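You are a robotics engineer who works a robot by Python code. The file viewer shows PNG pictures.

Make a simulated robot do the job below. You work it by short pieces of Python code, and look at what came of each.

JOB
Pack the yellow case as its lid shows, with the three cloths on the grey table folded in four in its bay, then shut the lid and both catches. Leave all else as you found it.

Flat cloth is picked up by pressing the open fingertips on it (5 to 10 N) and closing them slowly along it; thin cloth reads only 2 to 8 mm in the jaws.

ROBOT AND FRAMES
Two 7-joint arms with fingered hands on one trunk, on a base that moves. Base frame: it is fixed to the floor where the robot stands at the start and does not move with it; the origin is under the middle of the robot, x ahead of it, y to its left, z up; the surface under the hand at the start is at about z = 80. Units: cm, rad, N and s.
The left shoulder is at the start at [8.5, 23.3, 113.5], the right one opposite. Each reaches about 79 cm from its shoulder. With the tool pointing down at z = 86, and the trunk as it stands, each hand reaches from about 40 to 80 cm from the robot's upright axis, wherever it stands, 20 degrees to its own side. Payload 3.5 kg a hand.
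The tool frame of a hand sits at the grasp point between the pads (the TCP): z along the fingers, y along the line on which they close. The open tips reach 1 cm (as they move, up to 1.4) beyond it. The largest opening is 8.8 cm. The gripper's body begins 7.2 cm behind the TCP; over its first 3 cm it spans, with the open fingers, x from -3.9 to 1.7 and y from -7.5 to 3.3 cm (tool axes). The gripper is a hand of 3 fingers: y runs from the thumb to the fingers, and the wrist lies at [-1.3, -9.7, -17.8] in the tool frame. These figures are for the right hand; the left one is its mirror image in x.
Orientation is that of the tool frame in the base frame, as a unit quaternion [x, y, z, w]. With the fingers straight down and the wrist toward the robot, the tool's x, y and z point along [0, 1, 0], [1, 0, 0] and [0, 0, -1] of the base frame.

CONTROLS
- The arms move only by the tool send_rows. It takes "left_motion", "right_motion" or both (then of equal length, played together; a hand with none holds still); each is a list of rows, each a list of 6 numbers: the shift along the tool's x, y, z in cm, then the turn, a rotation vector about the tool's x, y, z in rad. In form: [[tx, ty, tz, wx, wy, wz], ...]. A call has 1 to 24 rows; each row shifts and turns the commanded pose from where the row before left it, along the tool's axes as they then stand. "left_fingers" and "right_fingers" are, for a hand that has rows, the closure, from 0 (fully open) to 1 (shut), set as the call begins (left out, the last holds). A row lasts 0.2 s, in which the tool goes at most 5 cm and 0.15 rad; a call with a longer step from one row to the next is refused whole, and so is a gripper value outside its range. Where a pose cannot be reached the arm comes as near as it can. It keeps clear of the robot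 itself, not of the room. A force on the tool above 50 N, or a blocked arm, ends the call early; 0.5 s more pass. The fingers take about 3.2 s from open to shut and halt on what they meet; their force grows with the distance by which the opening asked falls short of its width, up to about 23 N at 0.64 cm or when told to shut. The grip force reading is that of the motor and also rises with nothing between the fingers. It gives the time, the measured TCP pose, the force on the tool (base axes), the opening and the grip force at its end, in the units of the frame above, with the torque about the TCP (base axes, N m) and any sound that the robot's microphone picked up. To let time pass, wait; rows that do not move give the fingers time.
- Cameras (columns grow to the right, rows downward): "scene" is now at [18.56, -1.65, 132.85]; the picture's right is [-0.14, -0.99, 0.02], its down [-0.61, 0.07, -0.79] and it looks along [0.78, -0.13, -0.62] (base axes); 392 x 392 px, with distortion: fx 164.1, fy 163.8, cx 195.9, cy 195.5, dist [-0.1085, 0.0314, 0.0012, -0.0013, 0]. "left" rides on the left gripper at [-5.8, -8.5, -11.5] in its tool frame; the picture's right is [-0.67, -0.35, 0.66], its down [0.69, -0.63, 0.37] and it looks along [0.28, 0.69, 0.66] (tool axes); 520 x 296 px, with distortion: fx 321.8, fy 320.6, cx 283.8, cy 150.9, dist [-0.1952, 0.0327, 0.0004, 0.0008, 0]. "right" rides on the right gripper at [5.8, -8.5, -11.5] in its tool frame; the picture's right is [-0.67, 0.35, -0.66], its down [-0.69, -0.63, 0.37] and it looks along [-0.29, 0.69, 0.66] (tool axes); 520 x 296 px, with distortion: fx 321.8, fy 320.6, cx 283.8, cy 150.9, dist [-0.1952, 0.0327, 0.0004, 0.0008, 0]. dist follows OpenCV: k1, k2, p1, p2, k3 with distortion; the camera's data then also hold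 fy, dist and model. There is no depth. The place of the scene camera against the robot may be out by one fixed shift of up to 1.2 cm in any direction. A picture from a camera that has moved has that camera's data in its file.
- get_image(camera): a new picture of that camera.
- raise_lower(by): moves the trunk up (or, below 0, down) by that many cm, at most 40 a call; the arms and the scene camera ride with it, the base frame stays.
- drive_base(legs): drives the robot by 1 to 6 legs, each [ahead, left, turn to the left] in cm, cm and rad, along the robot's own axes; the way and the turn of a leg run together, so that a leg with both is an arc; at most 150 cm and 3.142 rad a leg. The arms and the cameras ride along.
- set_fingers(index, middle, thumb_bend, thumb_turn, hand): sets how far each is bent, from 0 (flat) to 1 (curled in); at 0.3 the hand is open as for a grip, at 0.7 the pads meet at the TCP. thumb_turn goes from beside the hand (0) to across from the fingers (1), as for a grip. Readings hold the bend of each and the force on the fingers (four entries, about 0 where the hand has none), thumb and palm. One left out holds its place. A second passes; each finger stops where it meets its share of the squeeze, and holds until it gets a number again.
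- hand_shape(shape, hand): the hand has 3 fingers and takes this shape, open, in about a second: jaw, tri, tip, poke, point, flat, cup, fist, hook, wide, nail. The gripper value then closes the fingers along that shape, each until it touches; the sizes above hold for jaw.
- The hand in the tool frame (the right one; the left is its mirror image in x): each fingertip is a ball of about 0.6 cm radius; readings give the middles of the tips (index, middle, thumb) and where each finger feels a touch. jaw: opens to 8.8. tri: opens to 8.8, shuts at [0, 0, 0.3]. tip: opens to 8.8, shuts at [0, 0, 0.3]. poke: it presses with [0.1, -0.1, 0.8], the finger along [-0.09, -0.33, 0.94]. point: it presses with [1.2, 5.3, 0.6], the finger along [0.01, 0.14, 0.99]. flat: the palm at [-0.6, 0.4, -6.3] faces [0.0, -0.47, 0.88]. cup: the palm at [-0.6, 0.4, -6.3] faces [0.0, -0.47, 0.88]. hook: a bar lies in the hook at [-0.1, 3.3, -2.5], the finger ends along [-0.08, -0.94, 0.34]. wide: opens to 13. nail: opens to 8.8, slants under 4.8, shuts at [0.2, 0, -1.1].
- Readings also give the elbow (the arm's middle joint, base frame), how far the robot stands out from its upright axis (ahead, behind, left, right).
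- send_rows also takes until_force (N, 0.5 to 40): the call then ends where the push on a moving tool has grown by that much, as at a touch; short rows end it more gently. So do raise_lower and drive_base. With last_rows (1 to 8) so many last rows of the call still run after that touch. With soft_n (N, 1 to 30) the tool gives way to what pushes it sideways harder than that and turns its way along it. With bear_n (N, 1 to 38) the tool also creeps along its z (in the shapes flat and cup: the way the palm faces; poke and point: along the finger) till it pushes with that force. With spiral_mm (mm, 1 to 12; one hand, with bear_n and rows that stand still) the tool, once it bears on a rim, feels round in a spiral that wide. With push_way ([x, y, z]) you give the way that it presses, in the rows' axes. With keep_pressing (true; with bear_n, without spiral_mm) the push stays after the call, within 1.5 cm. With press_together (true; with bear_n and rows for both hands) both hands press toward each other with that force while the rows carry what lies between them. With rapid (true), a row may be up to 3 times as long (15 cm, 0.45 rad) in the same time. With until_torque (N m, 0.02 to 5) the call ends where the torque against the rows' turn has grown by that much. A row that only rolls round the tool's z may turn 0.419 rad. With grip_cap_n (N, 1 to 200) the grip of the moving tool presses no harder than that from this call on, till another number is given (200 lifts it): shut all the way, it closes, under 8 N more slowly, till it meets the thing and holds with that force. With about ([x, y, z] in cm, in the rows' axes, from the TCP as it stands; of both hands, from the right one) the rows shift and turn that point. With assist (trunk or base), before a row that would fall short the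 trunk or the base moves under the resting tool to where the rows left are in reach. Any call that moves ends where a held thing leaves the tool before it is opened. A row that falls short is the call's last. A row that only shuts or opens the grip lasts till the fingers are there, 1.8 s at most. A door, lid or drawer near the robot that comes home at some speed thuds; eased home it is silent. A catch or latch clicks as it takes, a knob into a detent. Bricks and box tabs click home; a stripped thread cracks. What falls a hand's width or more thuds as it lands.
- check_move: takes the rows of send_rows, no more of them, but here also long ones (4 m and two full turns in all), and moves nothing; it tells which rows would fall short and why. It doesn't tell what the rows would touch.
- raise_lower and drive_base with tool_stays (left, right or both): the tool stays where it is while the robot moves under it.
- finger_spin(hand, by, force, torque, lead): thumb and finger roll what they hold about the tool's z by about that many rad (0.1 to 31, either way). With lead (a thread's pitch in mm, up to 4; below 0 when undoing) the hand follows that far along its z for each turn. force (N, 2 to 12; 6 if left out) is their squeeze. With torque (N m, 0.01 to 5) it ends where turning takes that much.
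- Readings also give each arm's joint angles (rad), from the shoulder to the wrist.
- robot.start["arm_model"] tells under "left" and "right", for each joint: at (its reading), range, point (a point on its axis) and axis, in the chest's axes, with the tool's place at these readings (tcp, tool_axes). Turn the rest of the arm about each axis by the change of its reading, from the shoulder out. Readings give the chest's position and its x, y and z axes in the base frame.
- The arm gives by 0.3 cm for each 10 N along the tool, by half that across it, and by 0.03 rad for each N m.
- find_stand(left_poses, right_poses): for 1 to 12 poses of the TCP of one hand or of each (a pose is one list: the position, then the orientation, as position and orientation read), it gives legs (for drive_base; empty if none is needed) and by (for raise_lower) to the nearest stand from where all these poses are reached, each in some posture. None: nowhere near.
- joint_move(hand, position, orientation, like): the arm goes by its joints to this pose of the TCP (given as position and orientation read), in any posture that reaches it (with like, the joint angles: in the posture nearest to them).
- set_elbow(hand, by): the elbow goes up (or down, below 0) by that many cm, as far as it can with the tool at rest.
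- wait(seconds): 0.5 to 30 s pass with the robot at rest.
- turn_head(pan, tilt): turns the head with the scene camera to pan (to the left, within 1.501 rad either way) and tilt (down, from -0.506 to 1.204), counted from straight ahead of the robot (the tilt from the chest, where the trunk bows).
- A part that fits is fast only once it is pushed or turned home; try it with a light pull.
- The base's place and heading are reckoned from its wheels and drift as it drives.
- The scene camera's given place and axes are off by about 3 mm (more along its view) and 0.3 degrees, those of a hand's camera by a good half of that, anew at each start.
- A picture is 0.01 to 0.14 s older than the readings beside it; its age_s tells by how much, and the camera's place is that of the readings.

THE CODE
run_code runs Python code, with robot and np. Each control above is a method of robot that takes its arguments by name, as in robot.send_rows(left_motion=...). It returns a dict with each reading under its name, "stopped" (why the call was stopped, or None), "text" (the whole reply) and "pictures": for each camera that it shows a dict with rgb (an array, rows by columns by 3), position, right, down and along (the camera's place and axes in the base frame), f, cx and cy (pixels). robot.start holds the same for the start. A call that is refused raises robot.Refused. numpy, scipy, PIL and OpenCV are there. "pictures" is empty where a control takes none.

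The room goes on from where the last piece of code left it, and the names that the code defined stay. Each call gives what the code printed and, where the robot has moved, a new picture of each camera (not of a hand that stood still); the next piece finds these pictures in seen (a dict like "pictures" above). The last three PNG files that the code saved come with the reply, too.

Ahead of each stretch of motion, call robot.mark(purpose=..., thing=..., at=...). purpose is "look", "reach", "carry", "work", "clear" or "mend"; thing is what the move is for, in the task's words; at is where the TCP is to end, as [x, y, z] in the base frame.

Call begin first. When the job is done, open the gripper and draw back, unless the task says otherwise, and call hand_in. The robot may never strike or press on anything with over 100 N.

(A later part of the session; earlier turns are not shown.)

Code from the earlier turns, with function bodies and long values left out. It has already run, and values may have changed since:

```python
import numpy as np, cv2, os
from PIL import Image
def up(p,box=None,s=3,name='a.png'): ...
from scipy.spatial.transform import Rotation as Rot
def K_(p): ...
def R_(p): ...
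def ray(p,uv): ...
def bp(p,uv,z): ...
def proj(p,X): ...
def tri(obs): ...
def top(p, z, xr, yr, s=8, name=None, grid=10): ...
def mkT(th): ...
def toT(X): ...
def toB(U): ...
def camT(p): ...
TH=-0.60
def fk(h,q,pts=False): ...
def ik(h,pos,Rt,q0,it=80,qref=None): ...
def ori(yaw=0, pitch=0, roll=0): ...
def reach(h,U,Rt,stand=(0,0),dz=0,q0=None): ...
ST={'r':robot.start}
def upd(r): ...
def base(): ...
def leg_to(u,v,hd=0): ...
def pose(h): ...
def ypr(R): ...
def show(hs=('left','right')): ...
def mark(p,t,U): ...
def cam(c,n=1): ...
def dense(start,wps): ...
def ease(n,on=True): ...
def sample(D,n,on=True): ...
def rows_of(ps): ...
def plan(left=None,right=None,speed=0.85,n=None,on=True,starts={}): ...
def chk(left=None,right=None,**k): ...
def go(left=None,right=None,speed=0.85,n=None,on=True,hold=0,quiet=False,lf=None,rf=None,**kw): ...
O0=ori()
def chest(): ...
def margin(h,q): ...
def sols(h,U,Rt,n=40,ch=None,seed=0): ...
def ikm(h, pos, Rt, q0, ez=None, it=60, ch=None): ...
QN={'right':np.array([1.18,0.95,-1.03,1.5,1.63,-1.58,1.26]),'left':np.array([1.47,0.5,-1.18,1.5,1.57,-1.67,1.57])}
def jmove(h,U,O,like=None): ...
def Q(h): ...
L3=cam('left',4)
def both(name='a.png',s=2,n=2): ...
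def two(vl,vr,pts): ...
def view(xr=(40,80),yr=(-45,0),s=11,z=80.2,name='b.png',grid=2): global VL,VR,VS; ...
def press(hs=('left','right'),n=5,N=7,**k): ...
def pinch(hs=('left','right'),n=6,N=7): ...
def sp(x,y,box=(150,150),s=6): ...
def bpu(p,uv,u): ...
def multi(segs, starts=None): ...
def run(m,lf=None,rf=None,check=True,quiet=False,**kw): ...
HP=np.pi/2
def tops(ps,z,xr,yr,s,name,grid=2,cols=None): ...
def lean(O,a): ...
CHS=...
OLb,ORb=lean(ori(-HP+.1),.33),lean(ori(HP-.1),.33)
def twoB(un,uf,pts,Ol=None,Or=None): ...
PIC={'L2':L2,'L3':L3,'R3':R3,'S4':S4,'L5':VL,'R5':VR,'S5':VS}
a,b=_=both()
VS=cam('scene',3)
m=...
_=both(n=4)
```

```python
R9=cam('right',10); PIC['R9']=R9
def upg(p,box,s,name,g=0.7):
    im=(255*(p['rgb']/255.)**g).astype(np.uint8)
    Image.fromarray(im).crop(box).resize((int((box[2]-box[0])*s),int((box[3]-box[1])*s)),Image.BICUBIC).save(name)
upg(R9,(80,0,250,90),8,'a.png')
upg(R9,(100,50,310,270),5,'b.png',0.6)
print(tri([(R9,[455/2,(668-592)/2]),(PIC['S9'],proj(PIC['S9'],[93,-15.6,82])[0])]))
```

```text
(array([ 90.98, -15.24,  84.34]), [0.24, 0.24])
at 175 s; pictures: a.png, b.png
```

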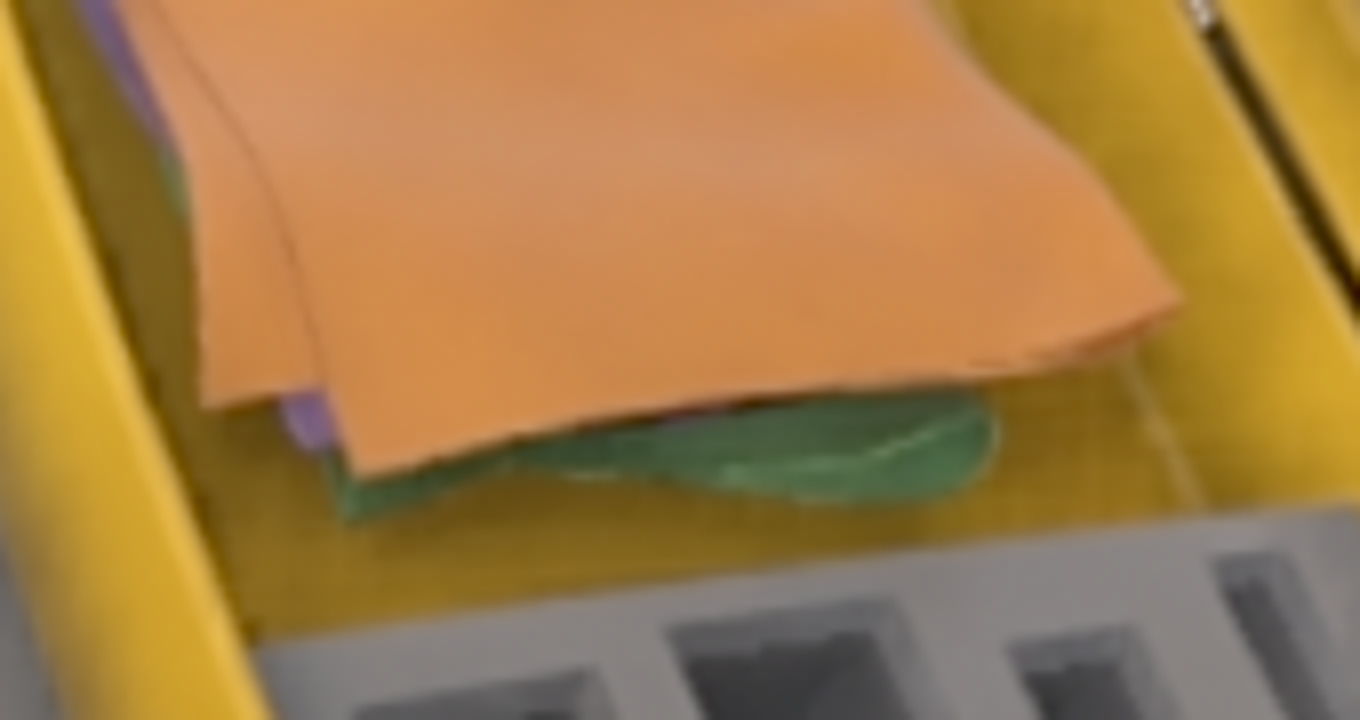

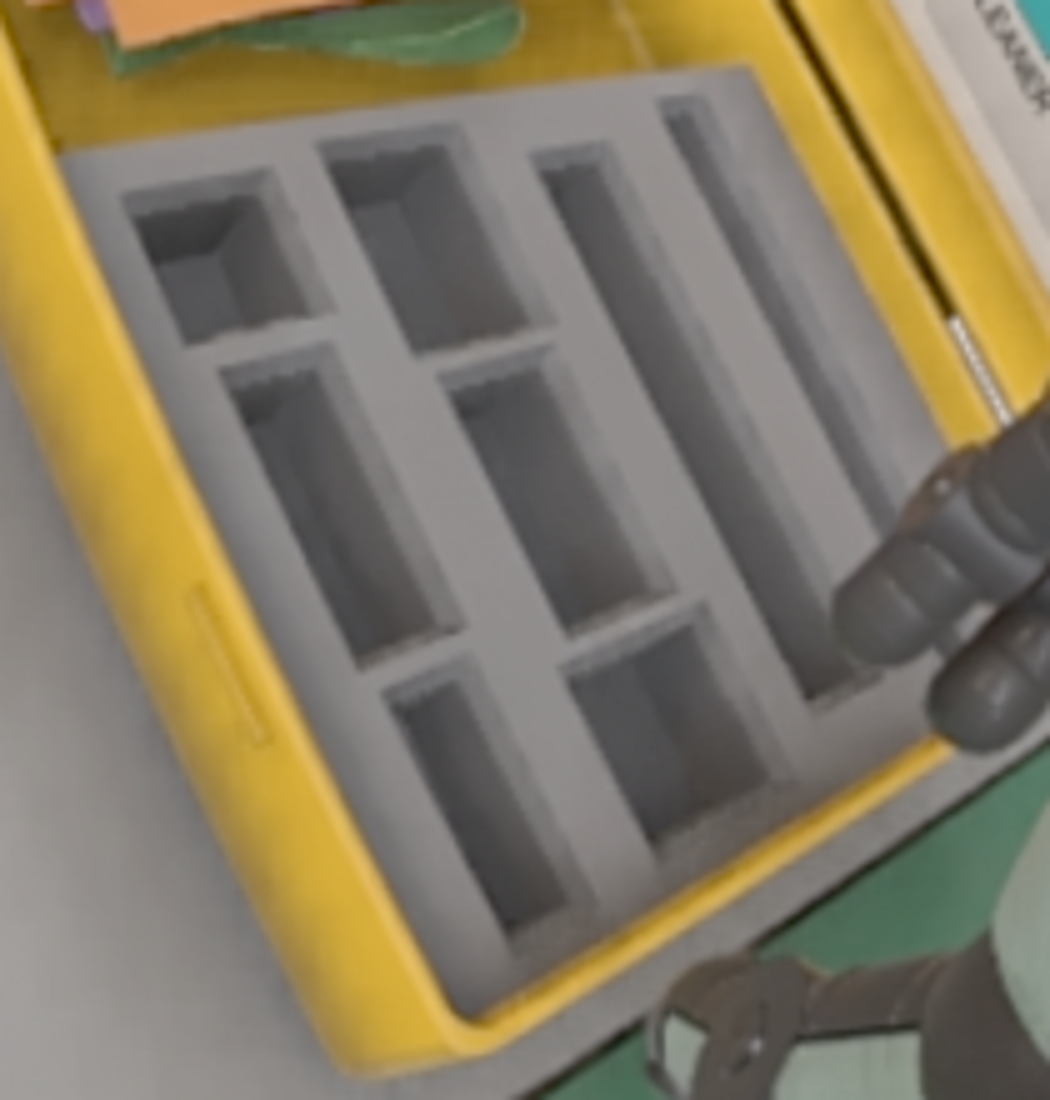

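```python
def gam(p,g=0.65):
    q=dict(p); q['rgb']=(255*(p['rgb']/255.)**g).astype(np.uint8); return q
tops([gam(R9),gam(L3),gam(PIC['L6']),gam(PIC['L5'])],83.5,(73,96),(-38,-16),26,'a.png',grid=2,cols=2)
```

```text
at 175 s; pictures: a.png
```

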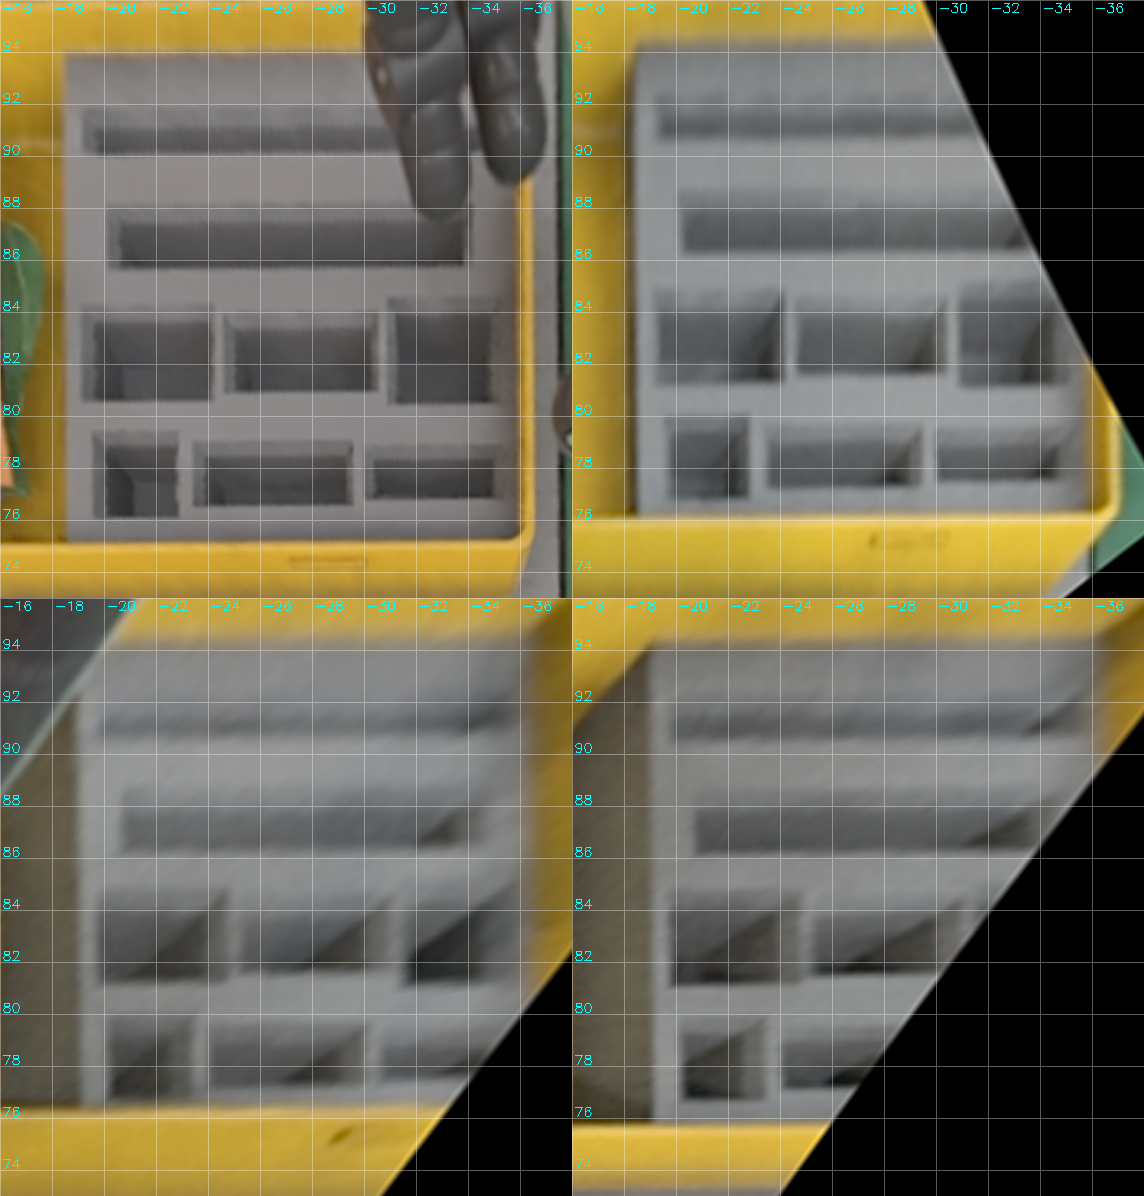

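```python
from scipy.spatial import ConvexHull
from scipy.optimize import least_squares
from scipy.ndimage import map_coordinates, gaussian_filter
_dirs=np.array([[a,b,c] for a in (0,.5,1) for b in (0,.5,1) for c in (0,.5,1) if a+b+c>0 and max(a,b,c)==1]); _dirs=_dirs/np.linalg.norm(_dirs,axis=1,keepdims=True)
_sg=np.array([[a,b,c] for a in (-1,1) for b in (-1,1) for c in (-1,1)])
def boxpts(dim,r=0.15):
    h=np.array(dim)/2-r
    return np.vstack([s*(h+r*_dirs) for s in _sg])
def boxpose(x):  # u,v,yaw,d(thickness along local u),w,h
    return np.array([x[0],x[1],ZT+x[5]/2]),Rot.from_euler('z',x[2]).as_matrix(),x[3:6]
ZT=80.05
def edge_samples(p,X,step=2.0):
    uv=proj(p,X); H=ConvexHull(uv).vertices; out=[]
    for i,j in zip(H,np.roll(H,-1)):
        e=uv[j]-uv[i]; L=np.linalg.norm(e)
        if L<4: continue
        n=np.array([e[1],-e[0]])/L
        for t in np.linspace(0.12,0.88,max(2,int(L/step))): out.append((i,j,t,n[0],n[1]))
    return np.array(out)
def find_edges(p,X,S,rng=5,minc=12):
    uv=proj(p,X); i=S[:,0].astype(int); j=S[:,1].astype(int); t=S[:,2:3]; N=S[:,3:5]; q=uv[i]*(1-t)+uv[j]*t
    im=p.get('_f')
    if im is None:
        f=p['rgb'].astype(float); g=f.mean(2,keepdims=True); f=np.concatenate([(f-g)/(g+20)*150,g*0.35],2); im=p['_f']=gaussian_filter(f,(0.6,0.6,0))
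    s=np.arange(-rng,rng+.01,0.25); P=q[:,None]+s[None,:,None]*N[:,None]
    def smp(P): return np.stack([map_coordinates(im[...,c],[P[...,1],P[...,0]],order=1,mode='nearest') for c in range(4)],-1)
    G=np.linalg.norm(smp(P+N[:,None]*0.8)-smp(P-N[:,None]*0.8),axis=-1)
    k=(G*np.exp(-(s/rng)**2*0.7)).argmax(1); g=G[np.arange(len(k)),k]
    h,w=im.shape[:2]
    ok=(g>minc)&(q[:,0]>2)&(q[:,0]<w-3)&(q[:,1]>2)&(q[:,1]<h-3)&(k>0)&(k<len(s)-1)
    if 'occ' in p: ok&=~p['occ'][np.clip(q[:,1].astype(int),0,h-1),np.clip(q[:,0].astype(int),0,w-1)]
    return q+s[k][:,None]*N,ok
def fit(views,x0,model,prior=None,rngs=(8,5,3,2,2),minc=12,voff=0.0):
    n0=len(x0); x=np.r_[np.array(x0,float),np.zeros(2*len(views)) if voff else []]
    def pts(x,k):
        X=model(x[:n0])
        return X+np.r_[x[n0+2*k:n0+2*k+2],0] if voff else X
    for rg in rngs:
        D=[]
        for k,p in enumerate(views):
            X=pts(x,k); S=edge_samples(p,X); T,ok=find_edges(p,X,S,rg,minc); D.append((S[ok],T[ok]))
        def res(x):
            out=[]
            for k,(p,(S,T)) in enumerate(zip(views,D)):
                uv=proj(p,pts(x,k)); t=S[:,2:3]; q=uv[S[:,0].astype(int)]*(1-t)+uv[S[:,1].astype(int)]*t
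                e=((q-T)*S[:,3:5]).sum(1); c=max(0.6,rg/4)
                out.append(np.sign(e)*c*np.sqrt(np.log1p((e/c)**2)))
            if prior is not None: out.append((x[:n0]-x0)/np.array(prior))
            if voff: out.append(x[n0:]/voff)
            return np.concatenate(out)
        s=least_squares(res,x); x=s.x
    return x,[pts(x,k) for k in range(len(views))],float(np.sqrt(np.mean(s.fun**2)))
def draw(views,Xs,name,half=55,s=4,cols=5,edges=None):
    ims=[]
    for k,(p,X) in enumerate(zip(views,Xs)):
        uv=proj(p,X); c=uv.mean(0).round().astype(int)
        M=np.array([[s,0,s*(half-c[0])],[0,s,s*(half-c[1])]],float)
        im=cv2.warpAffine(gam(p,.75)['rgb'],M,(2*half*s,2*half*s),flags=cv2.INTER_CUBIC)
        H=uv[ConvexHull(uv).vertices]; cv2.polylines(im,[((H-c+half)*s*8).round().astype(np.int32)],True,(255,255,0),1,cv2.LINE_AA,3)
        ims.append(im)
    while len(ims)%cols: ims.append(np.zeros_like(ims[0]))
    Image.fromarray(np.vstack([np.hstack(ims[i:i+cols]) for i in range(0,len(ims),cols)])).save(name)
def mbox(x):
    c,R,d=boxpose(x); return boxpts(d)@R.T+c
tops([PIC[k] for k in ('L7','R7','L8','R8','L9','R5')],84.8,(70,98),(0,40),12,'a.png',cols=3)
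```

```text
at 175 s; pictures: a.png
```

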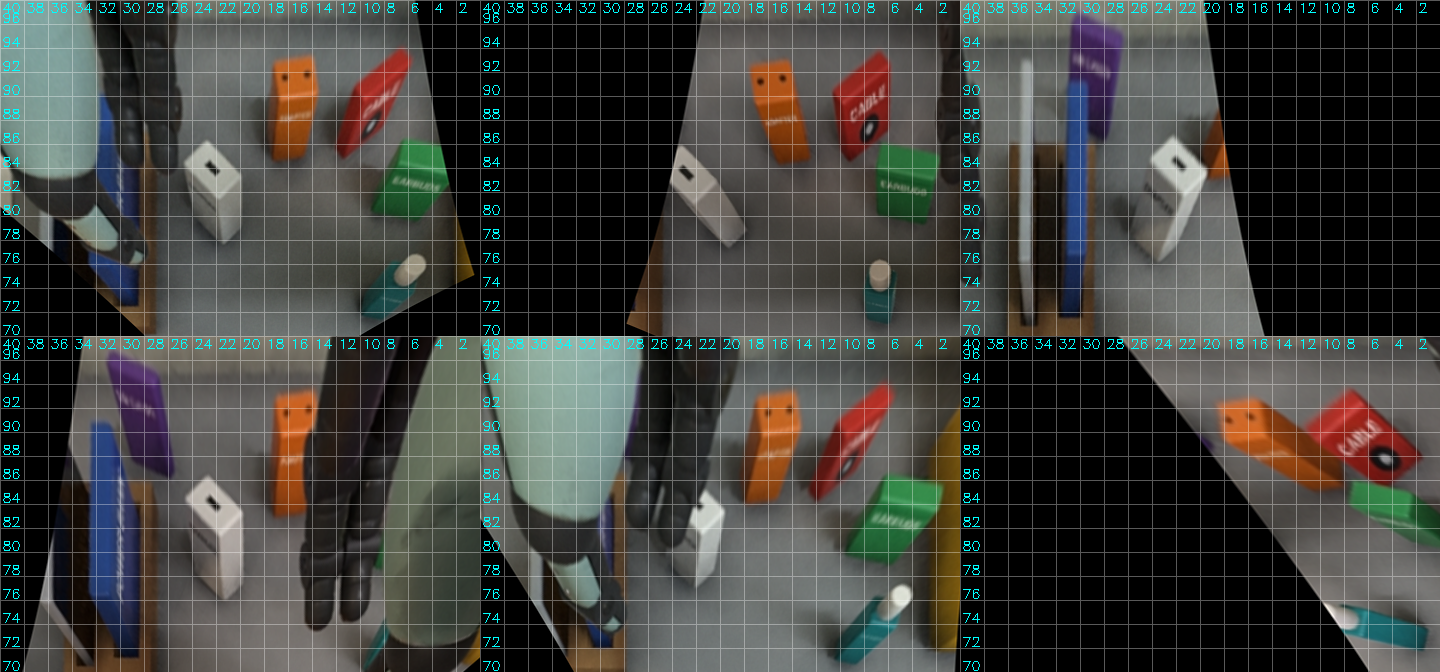

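```python
IT={}
G={'earbuds':([84.6,4.7,-.1,2.1,5,4.5],['L7','R7','L9','R5','R6']),
   'cable':([91.2,8.6,.75,1.5,5.2,4.8],['L7','R7','L9','R5','L6']),
   'adapter':([90.8,15.2,.1,3,3.2,5.3],['L7','R7','L9','R5','R6']),
   'charger':([83,22,-.8,2.8,4.1,5.5],['L7','R7','L8','R8','R6'])}
V=[];XX=[]
for k,(x0,vs) in G.items():
    views=[PIC[v] for v in vs]
    x,Xs,e=fit(views,x0,mbox,prior=[2,2,.3,.5,.5,1],voff=0.05)
    IT[k]=x[:6]; print(k,x[:6],'off',x[6:],'rms %.2f'%e); V+=views; XX+=Xs
draw(V,XX,'a.png',half=46,s=3)
```

```text
earbuds [84.32  4.49 -0.18  1.85  4.95  5.41] off [ 0.14  0.02 -0.11 -0.05  0.09 -0.04 -0.1   0.04 -0.03  0.03] rms 0.39
cable [91.19  8.29  0.66  1.35  5.09  5.24] off [ 0.09  0.05 -0.04 -0.05  0.04 -0.01 -0.1   0.07  0.01 -0.07] rms 0.33
adapter [90.53 15.52  0.16  2.91  3.29  5.52] off [ 0.08 -0.   -0.03 -0.01  0.05 -0.07 -0.09  0.05 -0.01  0.03] rms 0.32
charger [82.85 22.26 -0.79  2.8   4.13  5.78] off [ 0.06 -0.02 -0.04  0.03  0.03  0.03 -0.06 -0.04 -0.01  0.  ] rms 0.31
at 175 s; pictures: a.png
```

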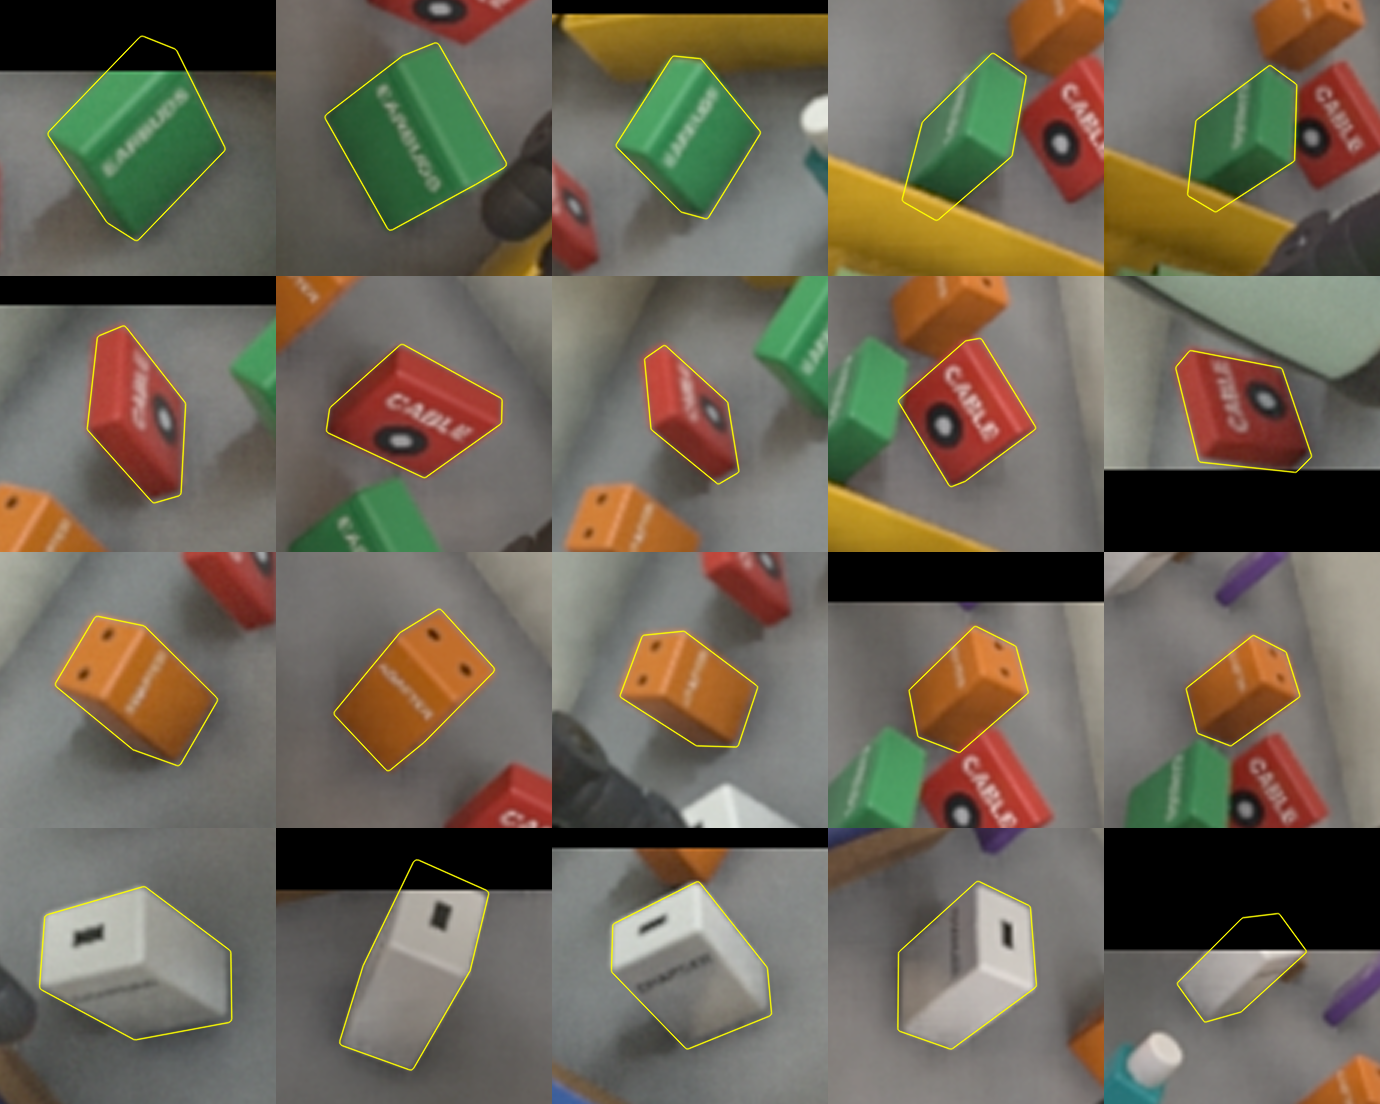

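```python
G={'cleaner':([74.6,6.9,0.3,2.3,2.3,5.3],['L7','R7','L9','L5','R6']),
   'sim':([94.3,27.5,-.6,1.0,4.2,5.6],['L8','R8','R6','S9','S8'])}
V=[];XX=[]
for k,(x0,vs) in G.items():
    views=[PIC[v] for v in vs]
    x,Xs,e=fit(views,x0,mbox,prior=[2,2,.5,.3,.3,1],voff=0.03)
    IT[k]=x[:6]; print(k,x[:6],'off',x[6:],'rms %.2f'%e); V+=views; XX+=Xs
draw(V,XX,'a.png',half=46,s=3)
upg(PIC['L8'],(235,20,405,195),5,'b.png'); upg(PIC['R8'],(100,0,300,110),6,'c.png')
```

```text
cleaner [74.42  6.8  -0.    2.14  2.21  6.67] off [ 0.06  0.04 -0.03  0.02  0.02 -0.02  0.   -0.07 -0.05  0.03] rms 0.49
sim [94.37 28.48 -0.51  0.39  4.14  5.68] off [ 0.    0.01 -0.   -0.01  0.   -0.   -0.   -0.    0.   -0.  ] rms 0.39
at 175 s; pictures: a.png, b.png, c.png
```

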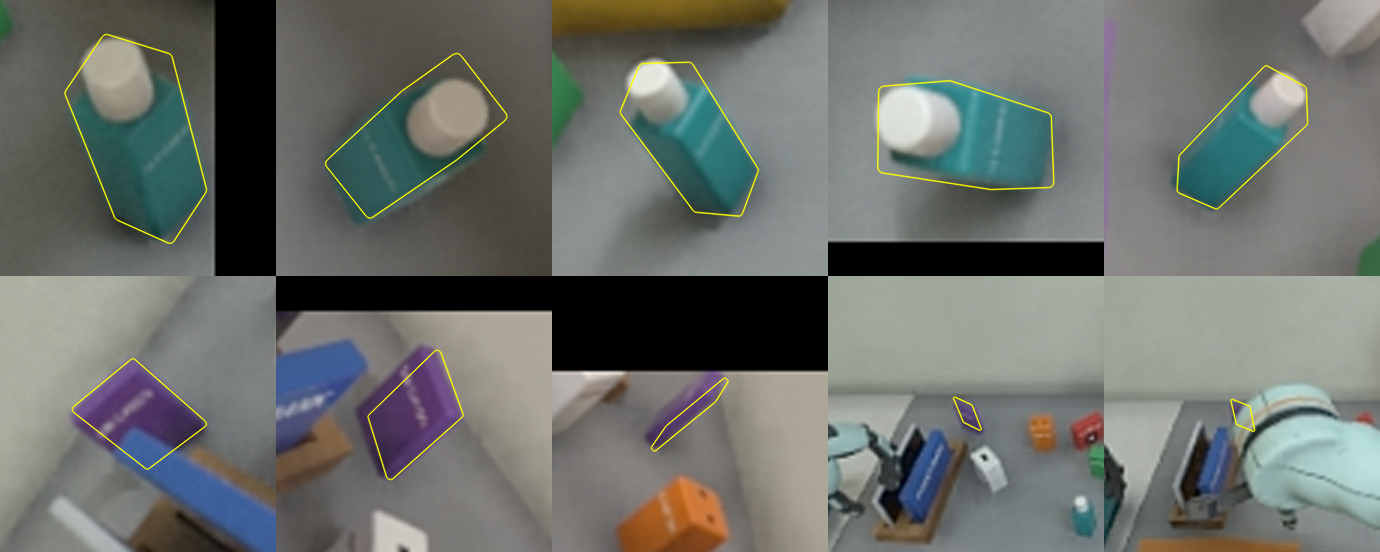

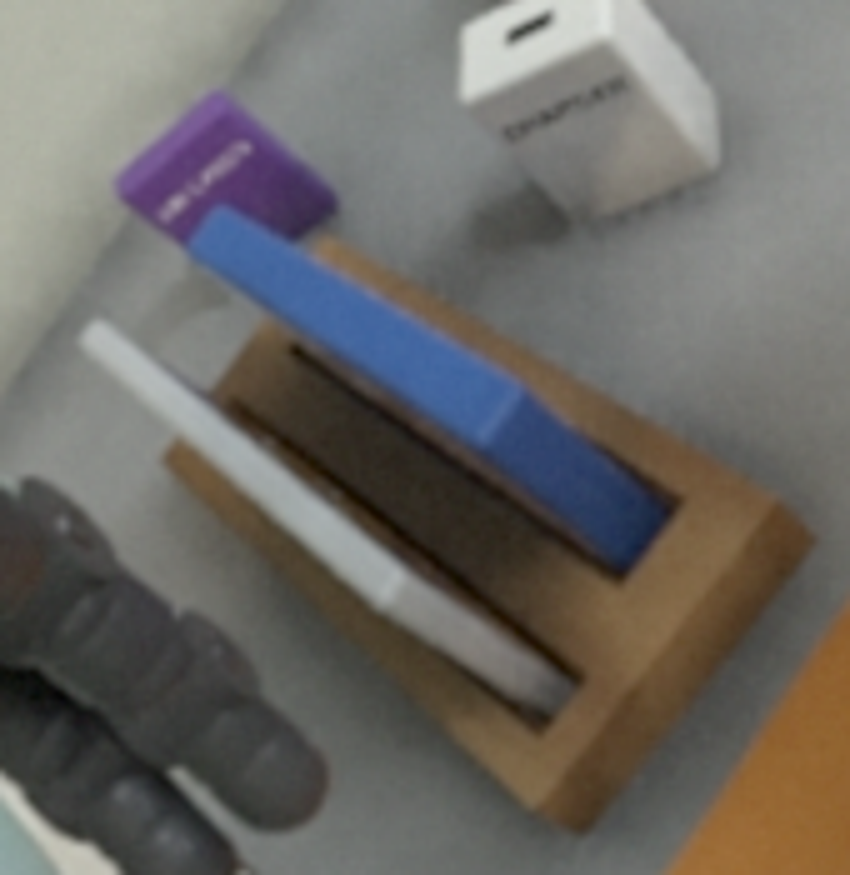

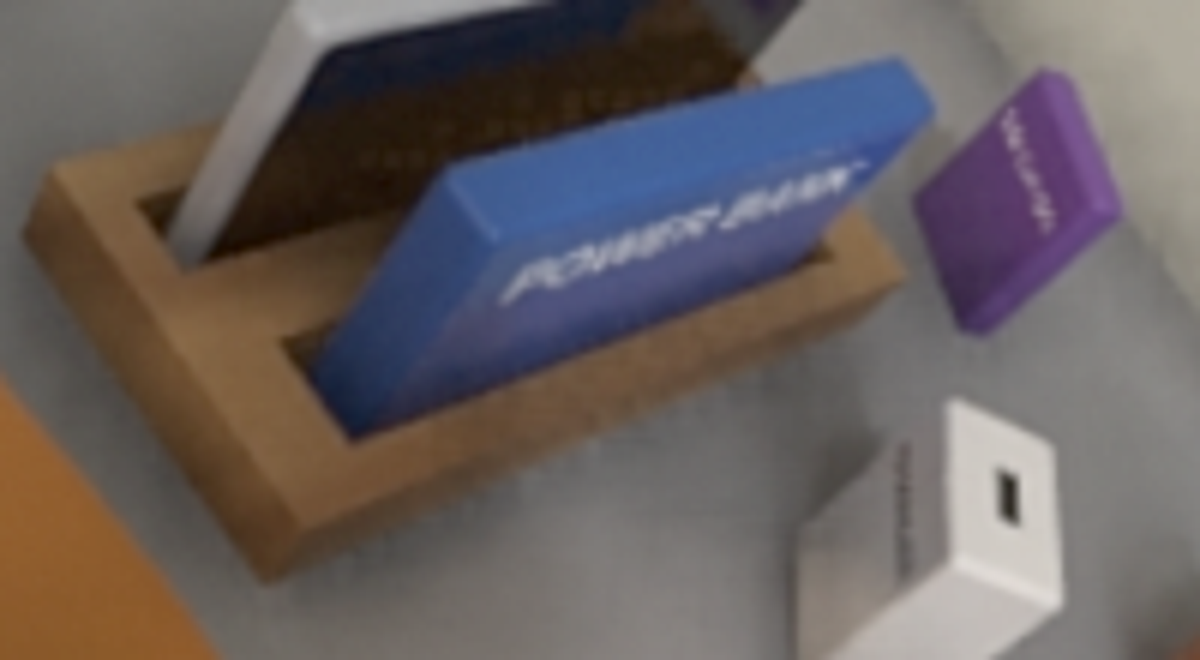

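```python
l=lambda x,y: sp(x,y,(235,20),5); r_=lambda x,y: sp(x,y,(100,0),6)
L8,R8=PIC['L8'],PIC['R8']
for nm,a,b in (('pb near left',l(480,450),r_(448,167)),('pb near right',l(527,388),r_(497,243)),('pb far left',l(187,250),r_(900,57)),('pb far right',l(222,203),r_(937,110)),
               ('phone near right',l(408,573),r_(325,45)),('sim top R front',l(215,92),r_(1090,225)),('sim top L front',l(122,200),r_(1035,80)),('rack near right',l(778,498),r_(303,530)),('rack near left',l(533,810),r_(52,168))):
    print(nm,tri([(L8,a),(R8,b)]))
G={'cleaner':([74.4,6.8,-0.15,2.3,2.3,5.3],['L7','R7','L9','L5','R6']),
   'sim':([94.3,28.7,-.5,1.0,4.2,5.6],['L8','R8','R6'])}
V=[];XX=[]
for k,(x0,vs) in G.items():
    views=[PIC[v] for v in vs]
    x,Xs,e=fit(views,x0,mbox,prior=[2,2,.5,.1,.1,.02],voff=0.05,rngs=(4,3,2,2))
    IT[k]=x[:6]; print(k,x[:6],'off',x[6:],'rms %.2f'%e); V+=views; XX+=Xs
draw(V,XX,'a.png',half=46,s=3)
print(tri([(PIC['L7'],[974/2,76/2]),(PIC['R7'],[349/2,(948-592)/2]),(PIC['L9'],[790/2,69/2])]))
```

```text
pb near left (array([74.29, 31.35, 87.16]), [0.04, 0.04])
pb near right (array([74.32, 29.87, 87.07]), [0.08, 0.08])
pb far left (array([87.1 , 31.17, 87.15]), [0.04, 0.04])
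pb far right (array([86.87, 29.73, 87.25]), [0.06, 0.06])
phone near right (array([73.59, 34.01, 87.33]), [0.1, 0.1])
sim top R front (array([92.79, 26.82, 85.55]), [0.46, 0.46])
sim top L front (array([94.84, 30.79, 85.17]), [0.13, 0.13])
rack near right (array([71.71, 28.45, 82.08]), [0.17, 0.17])
rack near left (array([71.8 , 36.43, 82.07]), [0.17, 0.17])
cleaner [74.5   6.71 -0.17  2.2   2.29  5.31] off [ 0.11  0.05 -0.06  0.02  0.07 -0.04  0.03 -0.13 -0.14  0.1 ] rms 0.45
sim [94.12 28.74 -0.49  0.93  4.31  5.6 ] off [ 0.02 -0.   -0.01 -0.01 -0.02  0.01] rms 0.29
(array([74.32,  6.72, 86.86]), [0.19, 0.26, 0.07])
at 175 s; pictures: a.png
```

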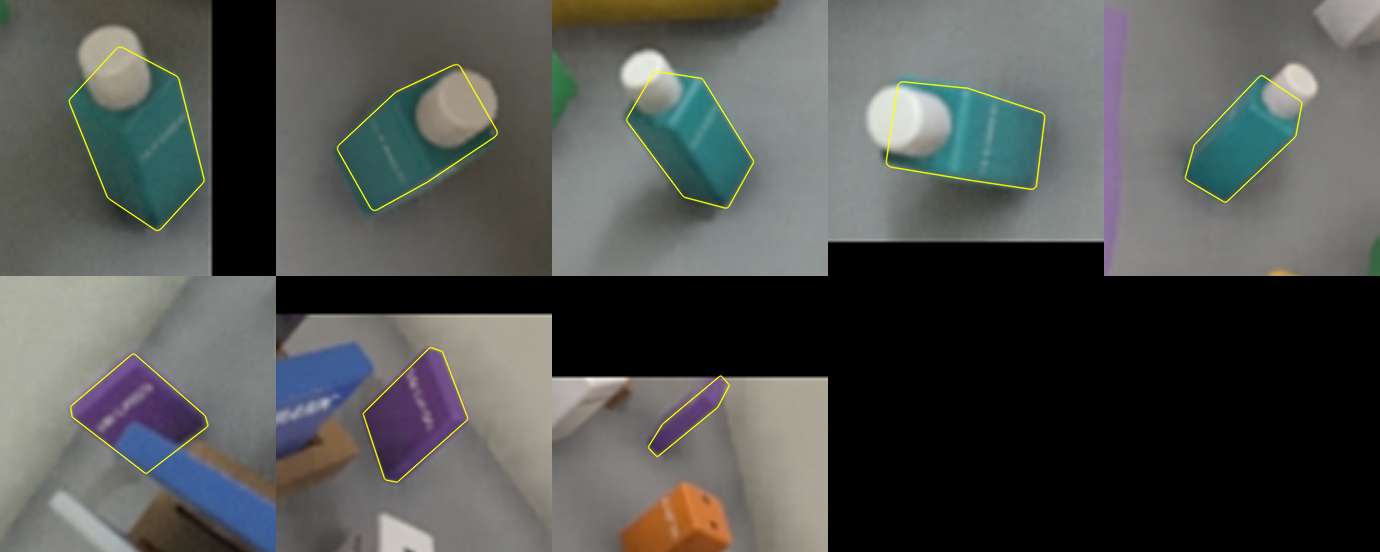

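```python
IT['bank']=np.array([80.65,30.53,-HP,1.45,12.7,7.1]); IT['phone']=np.array([80.8,34.4,-HP,0.8,14.4,7.35])
ZF=83.8
def enh(p,lo=60,hi=170):
    q=dict(p); q['rgb']=np.clip((p['rgb'].astype(float)-lo)/(hi-lo)*255,0,255).astype(np.uint8); return q
top(enh(R9,30,135),ZF,(74,95),(-37,-17),50,'a.png',grid=1)
SL0={'cleaner':(77.7,-21.3),'cable':(77.7,-26.6),'sim':(77.7,-32.6),'charger':(82.3,-21.8),'earbuds':(82.3,-27.6),'adapter':(82.3,-33),'bank':(86.7,-27.1),'phone':(90.7,-27.1)}
def rch(h,U,O,bu,bv,dz=0,hd=0):
    Rh=Rot.from_euler('z',hd).as_matrix(); c=(Rh@CHS[dz][0]+[bu,bv,0],Rh@CHS[dz][1])
    q,ep,er=ik(h,c[1].T@(np.array(U)-c[0]),c[1].T@O,QN[h],it=120)
    return ('%.1f'%q[3]) if ep<0.1 and er<0.01 and q[3]>0.35 else ' - '
bvs=[-24,-20,-16,-12,-8,-4,0,4,8,12]
print('         ',bvs)
for h in ('left','right'):
    for k,x in IT.items():
        yw=x[2] if not(h=='right' and k in('bank','phone')) else HP
        z=ZT+x[5]-1
        print(h,k.ljust(8),'pick ',[rch(h,[x[0],x[1],z],ori(yw),22.5,b) for b in bvs])
        print(h,k.ljust(8),'place',[rch(h,[*SL0[k],z+.4],O0,22.5,b) for b in bvs])
```

```text
[-24, -20, -16, -12, -8, -4, 0, 4, 8, 12]
left earbuds  pick  ['1.5', '1.6', '1.6', '1.6', '1.5', '1.5', '1.4', '1.3', '1.2', '1.1']
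left earbuds  place ['1.3', '1.1', '1.0', '0.7', ' - ', ' - ', ' - ', ' - ', ' - ', ' - ']
left cable    pick  ['1.1', '1.1', '1.1', '1.0', '1.0', '0.9', '0.7', '0.5', ' - ', ' - ']
left cable    place ['1.5', '1.4', '1.3', '1.1', '0.8', ' - ', ' - ', ' - ', ' - ', ' - ']
left adapter  pick  ['1.1', '1.1', '1.2', '1.2', '1.2', '1.2', '1.2', '1.1', '1.1', '0.9']
left adapter  place ['1.1', '0.9', '0.5', ' - ', ' - ', ' - ', ' - ', ' - ', ' - ', ' - ']
left charger  pick  ['0.8', '1.0', '1.1', '1.3', '1.3', '1.4', '1.4', '1.5', '1.5', '1.5']
left charger  place ['1.5', '1.4', '1.2', '1.1', '0.8', '0.4', ' - ', ' - ', ' - ', ' - ']
left cleaner  pick  ['2.0', '2.0', '2.0', '2.0', '2.0', '2.0', '1.9', '1.8', '1.7', '1.6']
left cleaner  place ['1.7', '1.6', '1.5', '1.3', '1.1', '0.9', '0.5', ' - ', ' - ', ' - ']
left sim      pick  [' - ', ' - ', ' - ', ' - ', ' - ', '0.5', '0.7', '0.7', '0.8', '0.8']
left sim      place ['1.4', '1.2', '1.0', '0.6', ' - ', ' - ', ' - ', ' - ', ' - ', ' - ']
left bank     pick  [' - ', ' - ', ' - ', ' - ', '0.6', '0.8', '1.0', '1.1', '1.1', '1.2']
left bank     place ['1.1', '0.9', '0.6', ' - ', ' - ', ' - ', ' - ', ' - ', ' - ', ' - ']
left phone    pick  [' - ', ' - ', ' - ', ' - ', ' - ', '0.6', '0.8', '1.0', '1.1', '1.1']
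left phone    place ['0.7', '0.4', ' - ', ' - ', ' - ', ' - ', ' - ', ' - ', ' - ', ' - ']
right earbuds  pick  [' - ', ' - ', ' - ', ' - ', '0.6', '0.9', '1.1', '1.2', '1.3', '1.4']
right earbuds  place ['1.5', '1.6', '1.6', '1.7', '1.7', '1.7', '1.7', '1.6', '1.6', '1.5']
right cable    pick  [' - ', ' - ', ' - ', ' - ', ' - ', ' - ', ' - ', '0.5', '0.7', '0.8']
right cable    place ['1.7', '1.8', '1.8', '1.9', '1.9', '1.9', '1.9', '1.9', '1.8', '1.7']
right adapter  pick  [' - ', ' - ', ' - ', ' - ', ' - ', ' - ', ' - ', ' - ', '0.4', '0.7']
right adapter  place ['1.6', '1.6', '1.7', '1.7', '1.7', '1.7', '1.6', '1.6', '1.5', '1.4']
right charger  pick  [' - ', ' - ', ' - ', ' - ', ' - ', ' - ', ' - ', ' - ', ' - ', ' - ']
right charger  place ['1.4', '1.5', '1.5', '1.6', '1.7', '1.7', '1.7', '1.7', '1.7', '1.6']
right cleaner  pick  [' - ', ' - ', '0.5', '0.9', '1.2', '1.3', '1.5', '1.6', '1.7', '1.8']
right cleaner  place ['1.6', '1.7', '1.7', '1.8', '1.9', '1.9', '1.9', '1.9', '1.9', '1.8']
right sim      pick  [' - ', ' - ', ' - ', ' - ', ' - ', ' - ', ' - ', ' - ', ' - ', ' - ']
right sim      place ['1.8', '1.9', '1.9', '1.9', '1.9', '1.9', '1.8', '1.8', '1.7', '1.6']
right bank     pick  [' - ', ' - ', ' - ', ' - ', ' - ', ' - ', ' - ', ' - ', ' - ', ' - ']
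right bank     place ['1.3', '1.4', '1.4', '1.5', '1.5', '1.5', '1.5', '1.4', '1.4', '1.3']
right phone    pick  [' - ', ' - ', ' - ', ' - ', ' - ', ' - ', ' - ', ' - ', ' - ', ' - ']
right phone    place ['1.0', '1.1', '1.2', '1.2', '1.2', '1.2', '1.2', '1.2', '1.1', '1.0']
at 175 s; pictures: a.png
```

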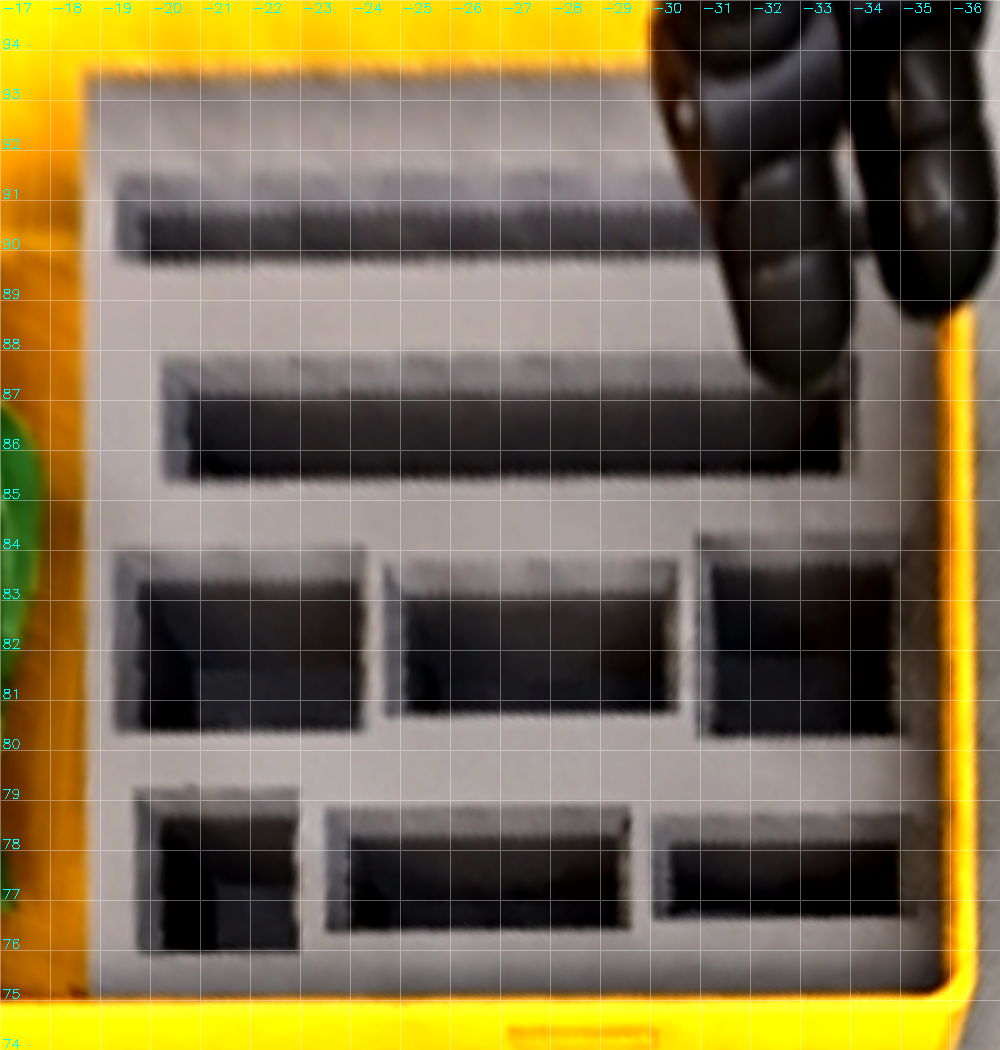

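```python
SL={'cleaner':(77.60,-21.36,3.28,3.32),'cable':(77.64,-26.56,2.52,6.16),'sim':(77.67,-32.68,2.06,5.3),'charger':(82.21,-21.8,3.7,5.08),'earbuds':(82.24,-27.65,3.04,5.9),'adapter':(82.28,-33.05,4.08,4.3),'bank':(86.65,-27.2,2.46,13.9),'phone':(90.64,-27.2,1.8,15.7)}
T=[]
for k in ('sim','phone','bank','adapter','cable'):
    x=IT[k]; z=ZT+x[5]-1
    T+=[(k+' pick',[x[0],x[1],z],ori(x[2])),(k+' place',[*SL[k][:2],z+.4],O0)]
def q4(h,U,O,bu,bv,dz,hd):
    Rh=Rot.from_euler('z',hd).as_matrix(); c=(Rh@CHS[dz][0]+[bu,bv,0],Rh@CHS[dz][1])
    q,ep,er=ik(h,c[1].T@(np.array(U)-c[0]),c[1].T@O,QN[h],it=100)
    return q[3] if ep<0.1 and er<0.01 else -ep
print([t[0] for t in T])
for dz in (0,6):
  for hd in (-.3,-.45,-.6):
    for bv in (-14,-10,-6):
        print(dz,hd,bv,np.array([q4('left',U,O,22,bv,dz,hd) for _,U,O in T]))
```

```text
['sim pick', 'sim place', 'phone pick', 'phone place', 'bank pick', 'bank place', 'adapter pick', 'adapter place', 'cable pick', 'cable place']
0 -0.3 -14 [ 0.61  1.33 -0.39  0.93  0.69  1.18  1.54  1.1   1.48  1.58]
0 -0.3 -10 [0.84 1.12 0.69 0.64 0.94 0.98 1.58 0.84 1.46 1.42]
0 -0.3 -6 [ 1.    0.83  0.94 -1.    1.11  0.68  1.59  0.23  1.42  1.23]
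0 -0.45 -14 [ 0.77  1.54 -6.44  1.22 -5.35  1.42  1.66  1.35  1.63  1.76]
0 -0.45 -10 [ 0.98  1.36 -5.3   1.04 -4.39  1.26  1.7   1.16  1.62  1.62]
0 -0.45 -6 [ 1.12  1.15 -4.36  0.79 -3.62  1.06  1.72  0.9   1.59  1.46]
0 -0.6 -14 [-4.5   1.73 -4.33  1.44 -3.53  1.62  1.73  1.56  1.75  1.93]
0 -0.6 -10 [ 1.02  1.57 -3.45  1.3  -2.76  1.48  1.79  1.4   1.75  1.8 ]
0 -0.6 -6 [ 1.18  1.39 -2.69  1.12 -2.07  1.32  1.82  1.2   1.74  1.65]
6 -0.3 -14 [-2.05  1.09 -3.23  0.47 -0.49  0.9   1.34  0.78  1.25  1.37]
6 -0.3 -10 [ 0.34  0.82 -0.47 -1.79  0.64  0.59  1.37 -0.21  1.22  1.19]
6 -0.3 -6 [ 0.66 -0.16  0.64 -4.06  0.87 -1.45  1.38 -2.9   1.17  0.97]
6 -0.45 -14 [ 0.19  1.33 -2.45  0.94  0.46  1.19  1.48  1.1   1.43  1.57]
6 -0.45 -10 [0.69 1.12 0.46 0.69 0.8  0.99 1.52 0.85 1.41 1.41]
6 -0.45 -6 [ 0.88  0.85  0.81 -0.67  1.    0.72  1.54  0.36  1.38  1.23]
6 -0.6 -14 [ 0.53  1.53 -9.09  1.22 -7.79  1.41  1.58  1.34  1.57  1.74]
6 -0.6 -10 [ 0.82  1.35 -7.69  1.05 -6.61  1.26  1.63  1.15  1.56  1.6 ]
6 -0.6 -6 [ 1.    1.15 -6.52  0.81 -5.63  1.07  1.66  0.9   1.54  1.44]
at 175 s; pictures: none, as the robot has not moved
```

```python
def base():
    cp,cr=chest(); hd=np.arctan2(-cr[0,1],cr[1,1]); hd=ST['r']['robot x, y, heading'][2]-TH
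    return np.array([cp[0]-0.3*np.cos(hd),cp[1]-0.3*np.sin(hd),hd])
L=leg_to(21.4,-9.5,-0.52); print(base(),L)
mark('reach','cleaner',[74.7,-3.7,99])
upd(robot.drive_base(legs=[L])); show()
upd(robot.turn_head(pan=0.5,tilt=0.68)); show()
_=both(n=4); PIC['L10']=_[0]; VS=cam('scene',3); PIC['S10']=VS
up(VS,(80,110,300,270),5,'b.png')
```

```text
[22.34 -5.66 -0.  ] [0.08180375723377832, -3.994572435944749, -0.517]
t 176.6 stopped None base [21.52 -9.42 -0.52] chest [ 21.78  -9.57 118.27]
  left [75.   -3.55 98.98] ypr [-1.019, 0.002, -0.002] F [0.4 1.  1.3] gap 2.7 grip 0.0 ff [0.0, 0.0, 0.0, 0.1, 0.1, 0.0] elb [ 58.22  30.38 123.8 ]
  right [ 51.17 -59.28  97.92] ypr [-0.069, 0.001, 0.002] F [ 0.28 -0.41 -0.6 ] gap 3.59 grip 0.1 ff [0.1, 0.0, 0.1, 0.0, 0.0, 0.1] elb [ 14.94 -59.57 104.1 ]
t 177.9 stopped None base [21.5  -9.5  -0.52] chest [ 21.76  -9.65 118.27]
  left [74.97 -3.6  99.  ] ypr [-1.019, 0.0, -0.002] F [-0.15  0.75  0.5 ] gap 2.7 grip 0.1 ff [0.0, 0.0, 0.1, 0.0, 0.0, 0.0] elb [ 58.22  30.38 123.8 ]
  right [ 51.17 -59.33  97.9 ] ypr [-0.069, 0.002, 0.004] F [ 1.22 -0.37 -0.2 ] gap 3.59 grip 0.0 ff [0.0, 0.0, 0.1, 0.0, 0.1, 0.1] elb [ 14.94 -59.57 104.1 ]
at 178 s; pictures: scene, right, left, a.png, b.png
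```

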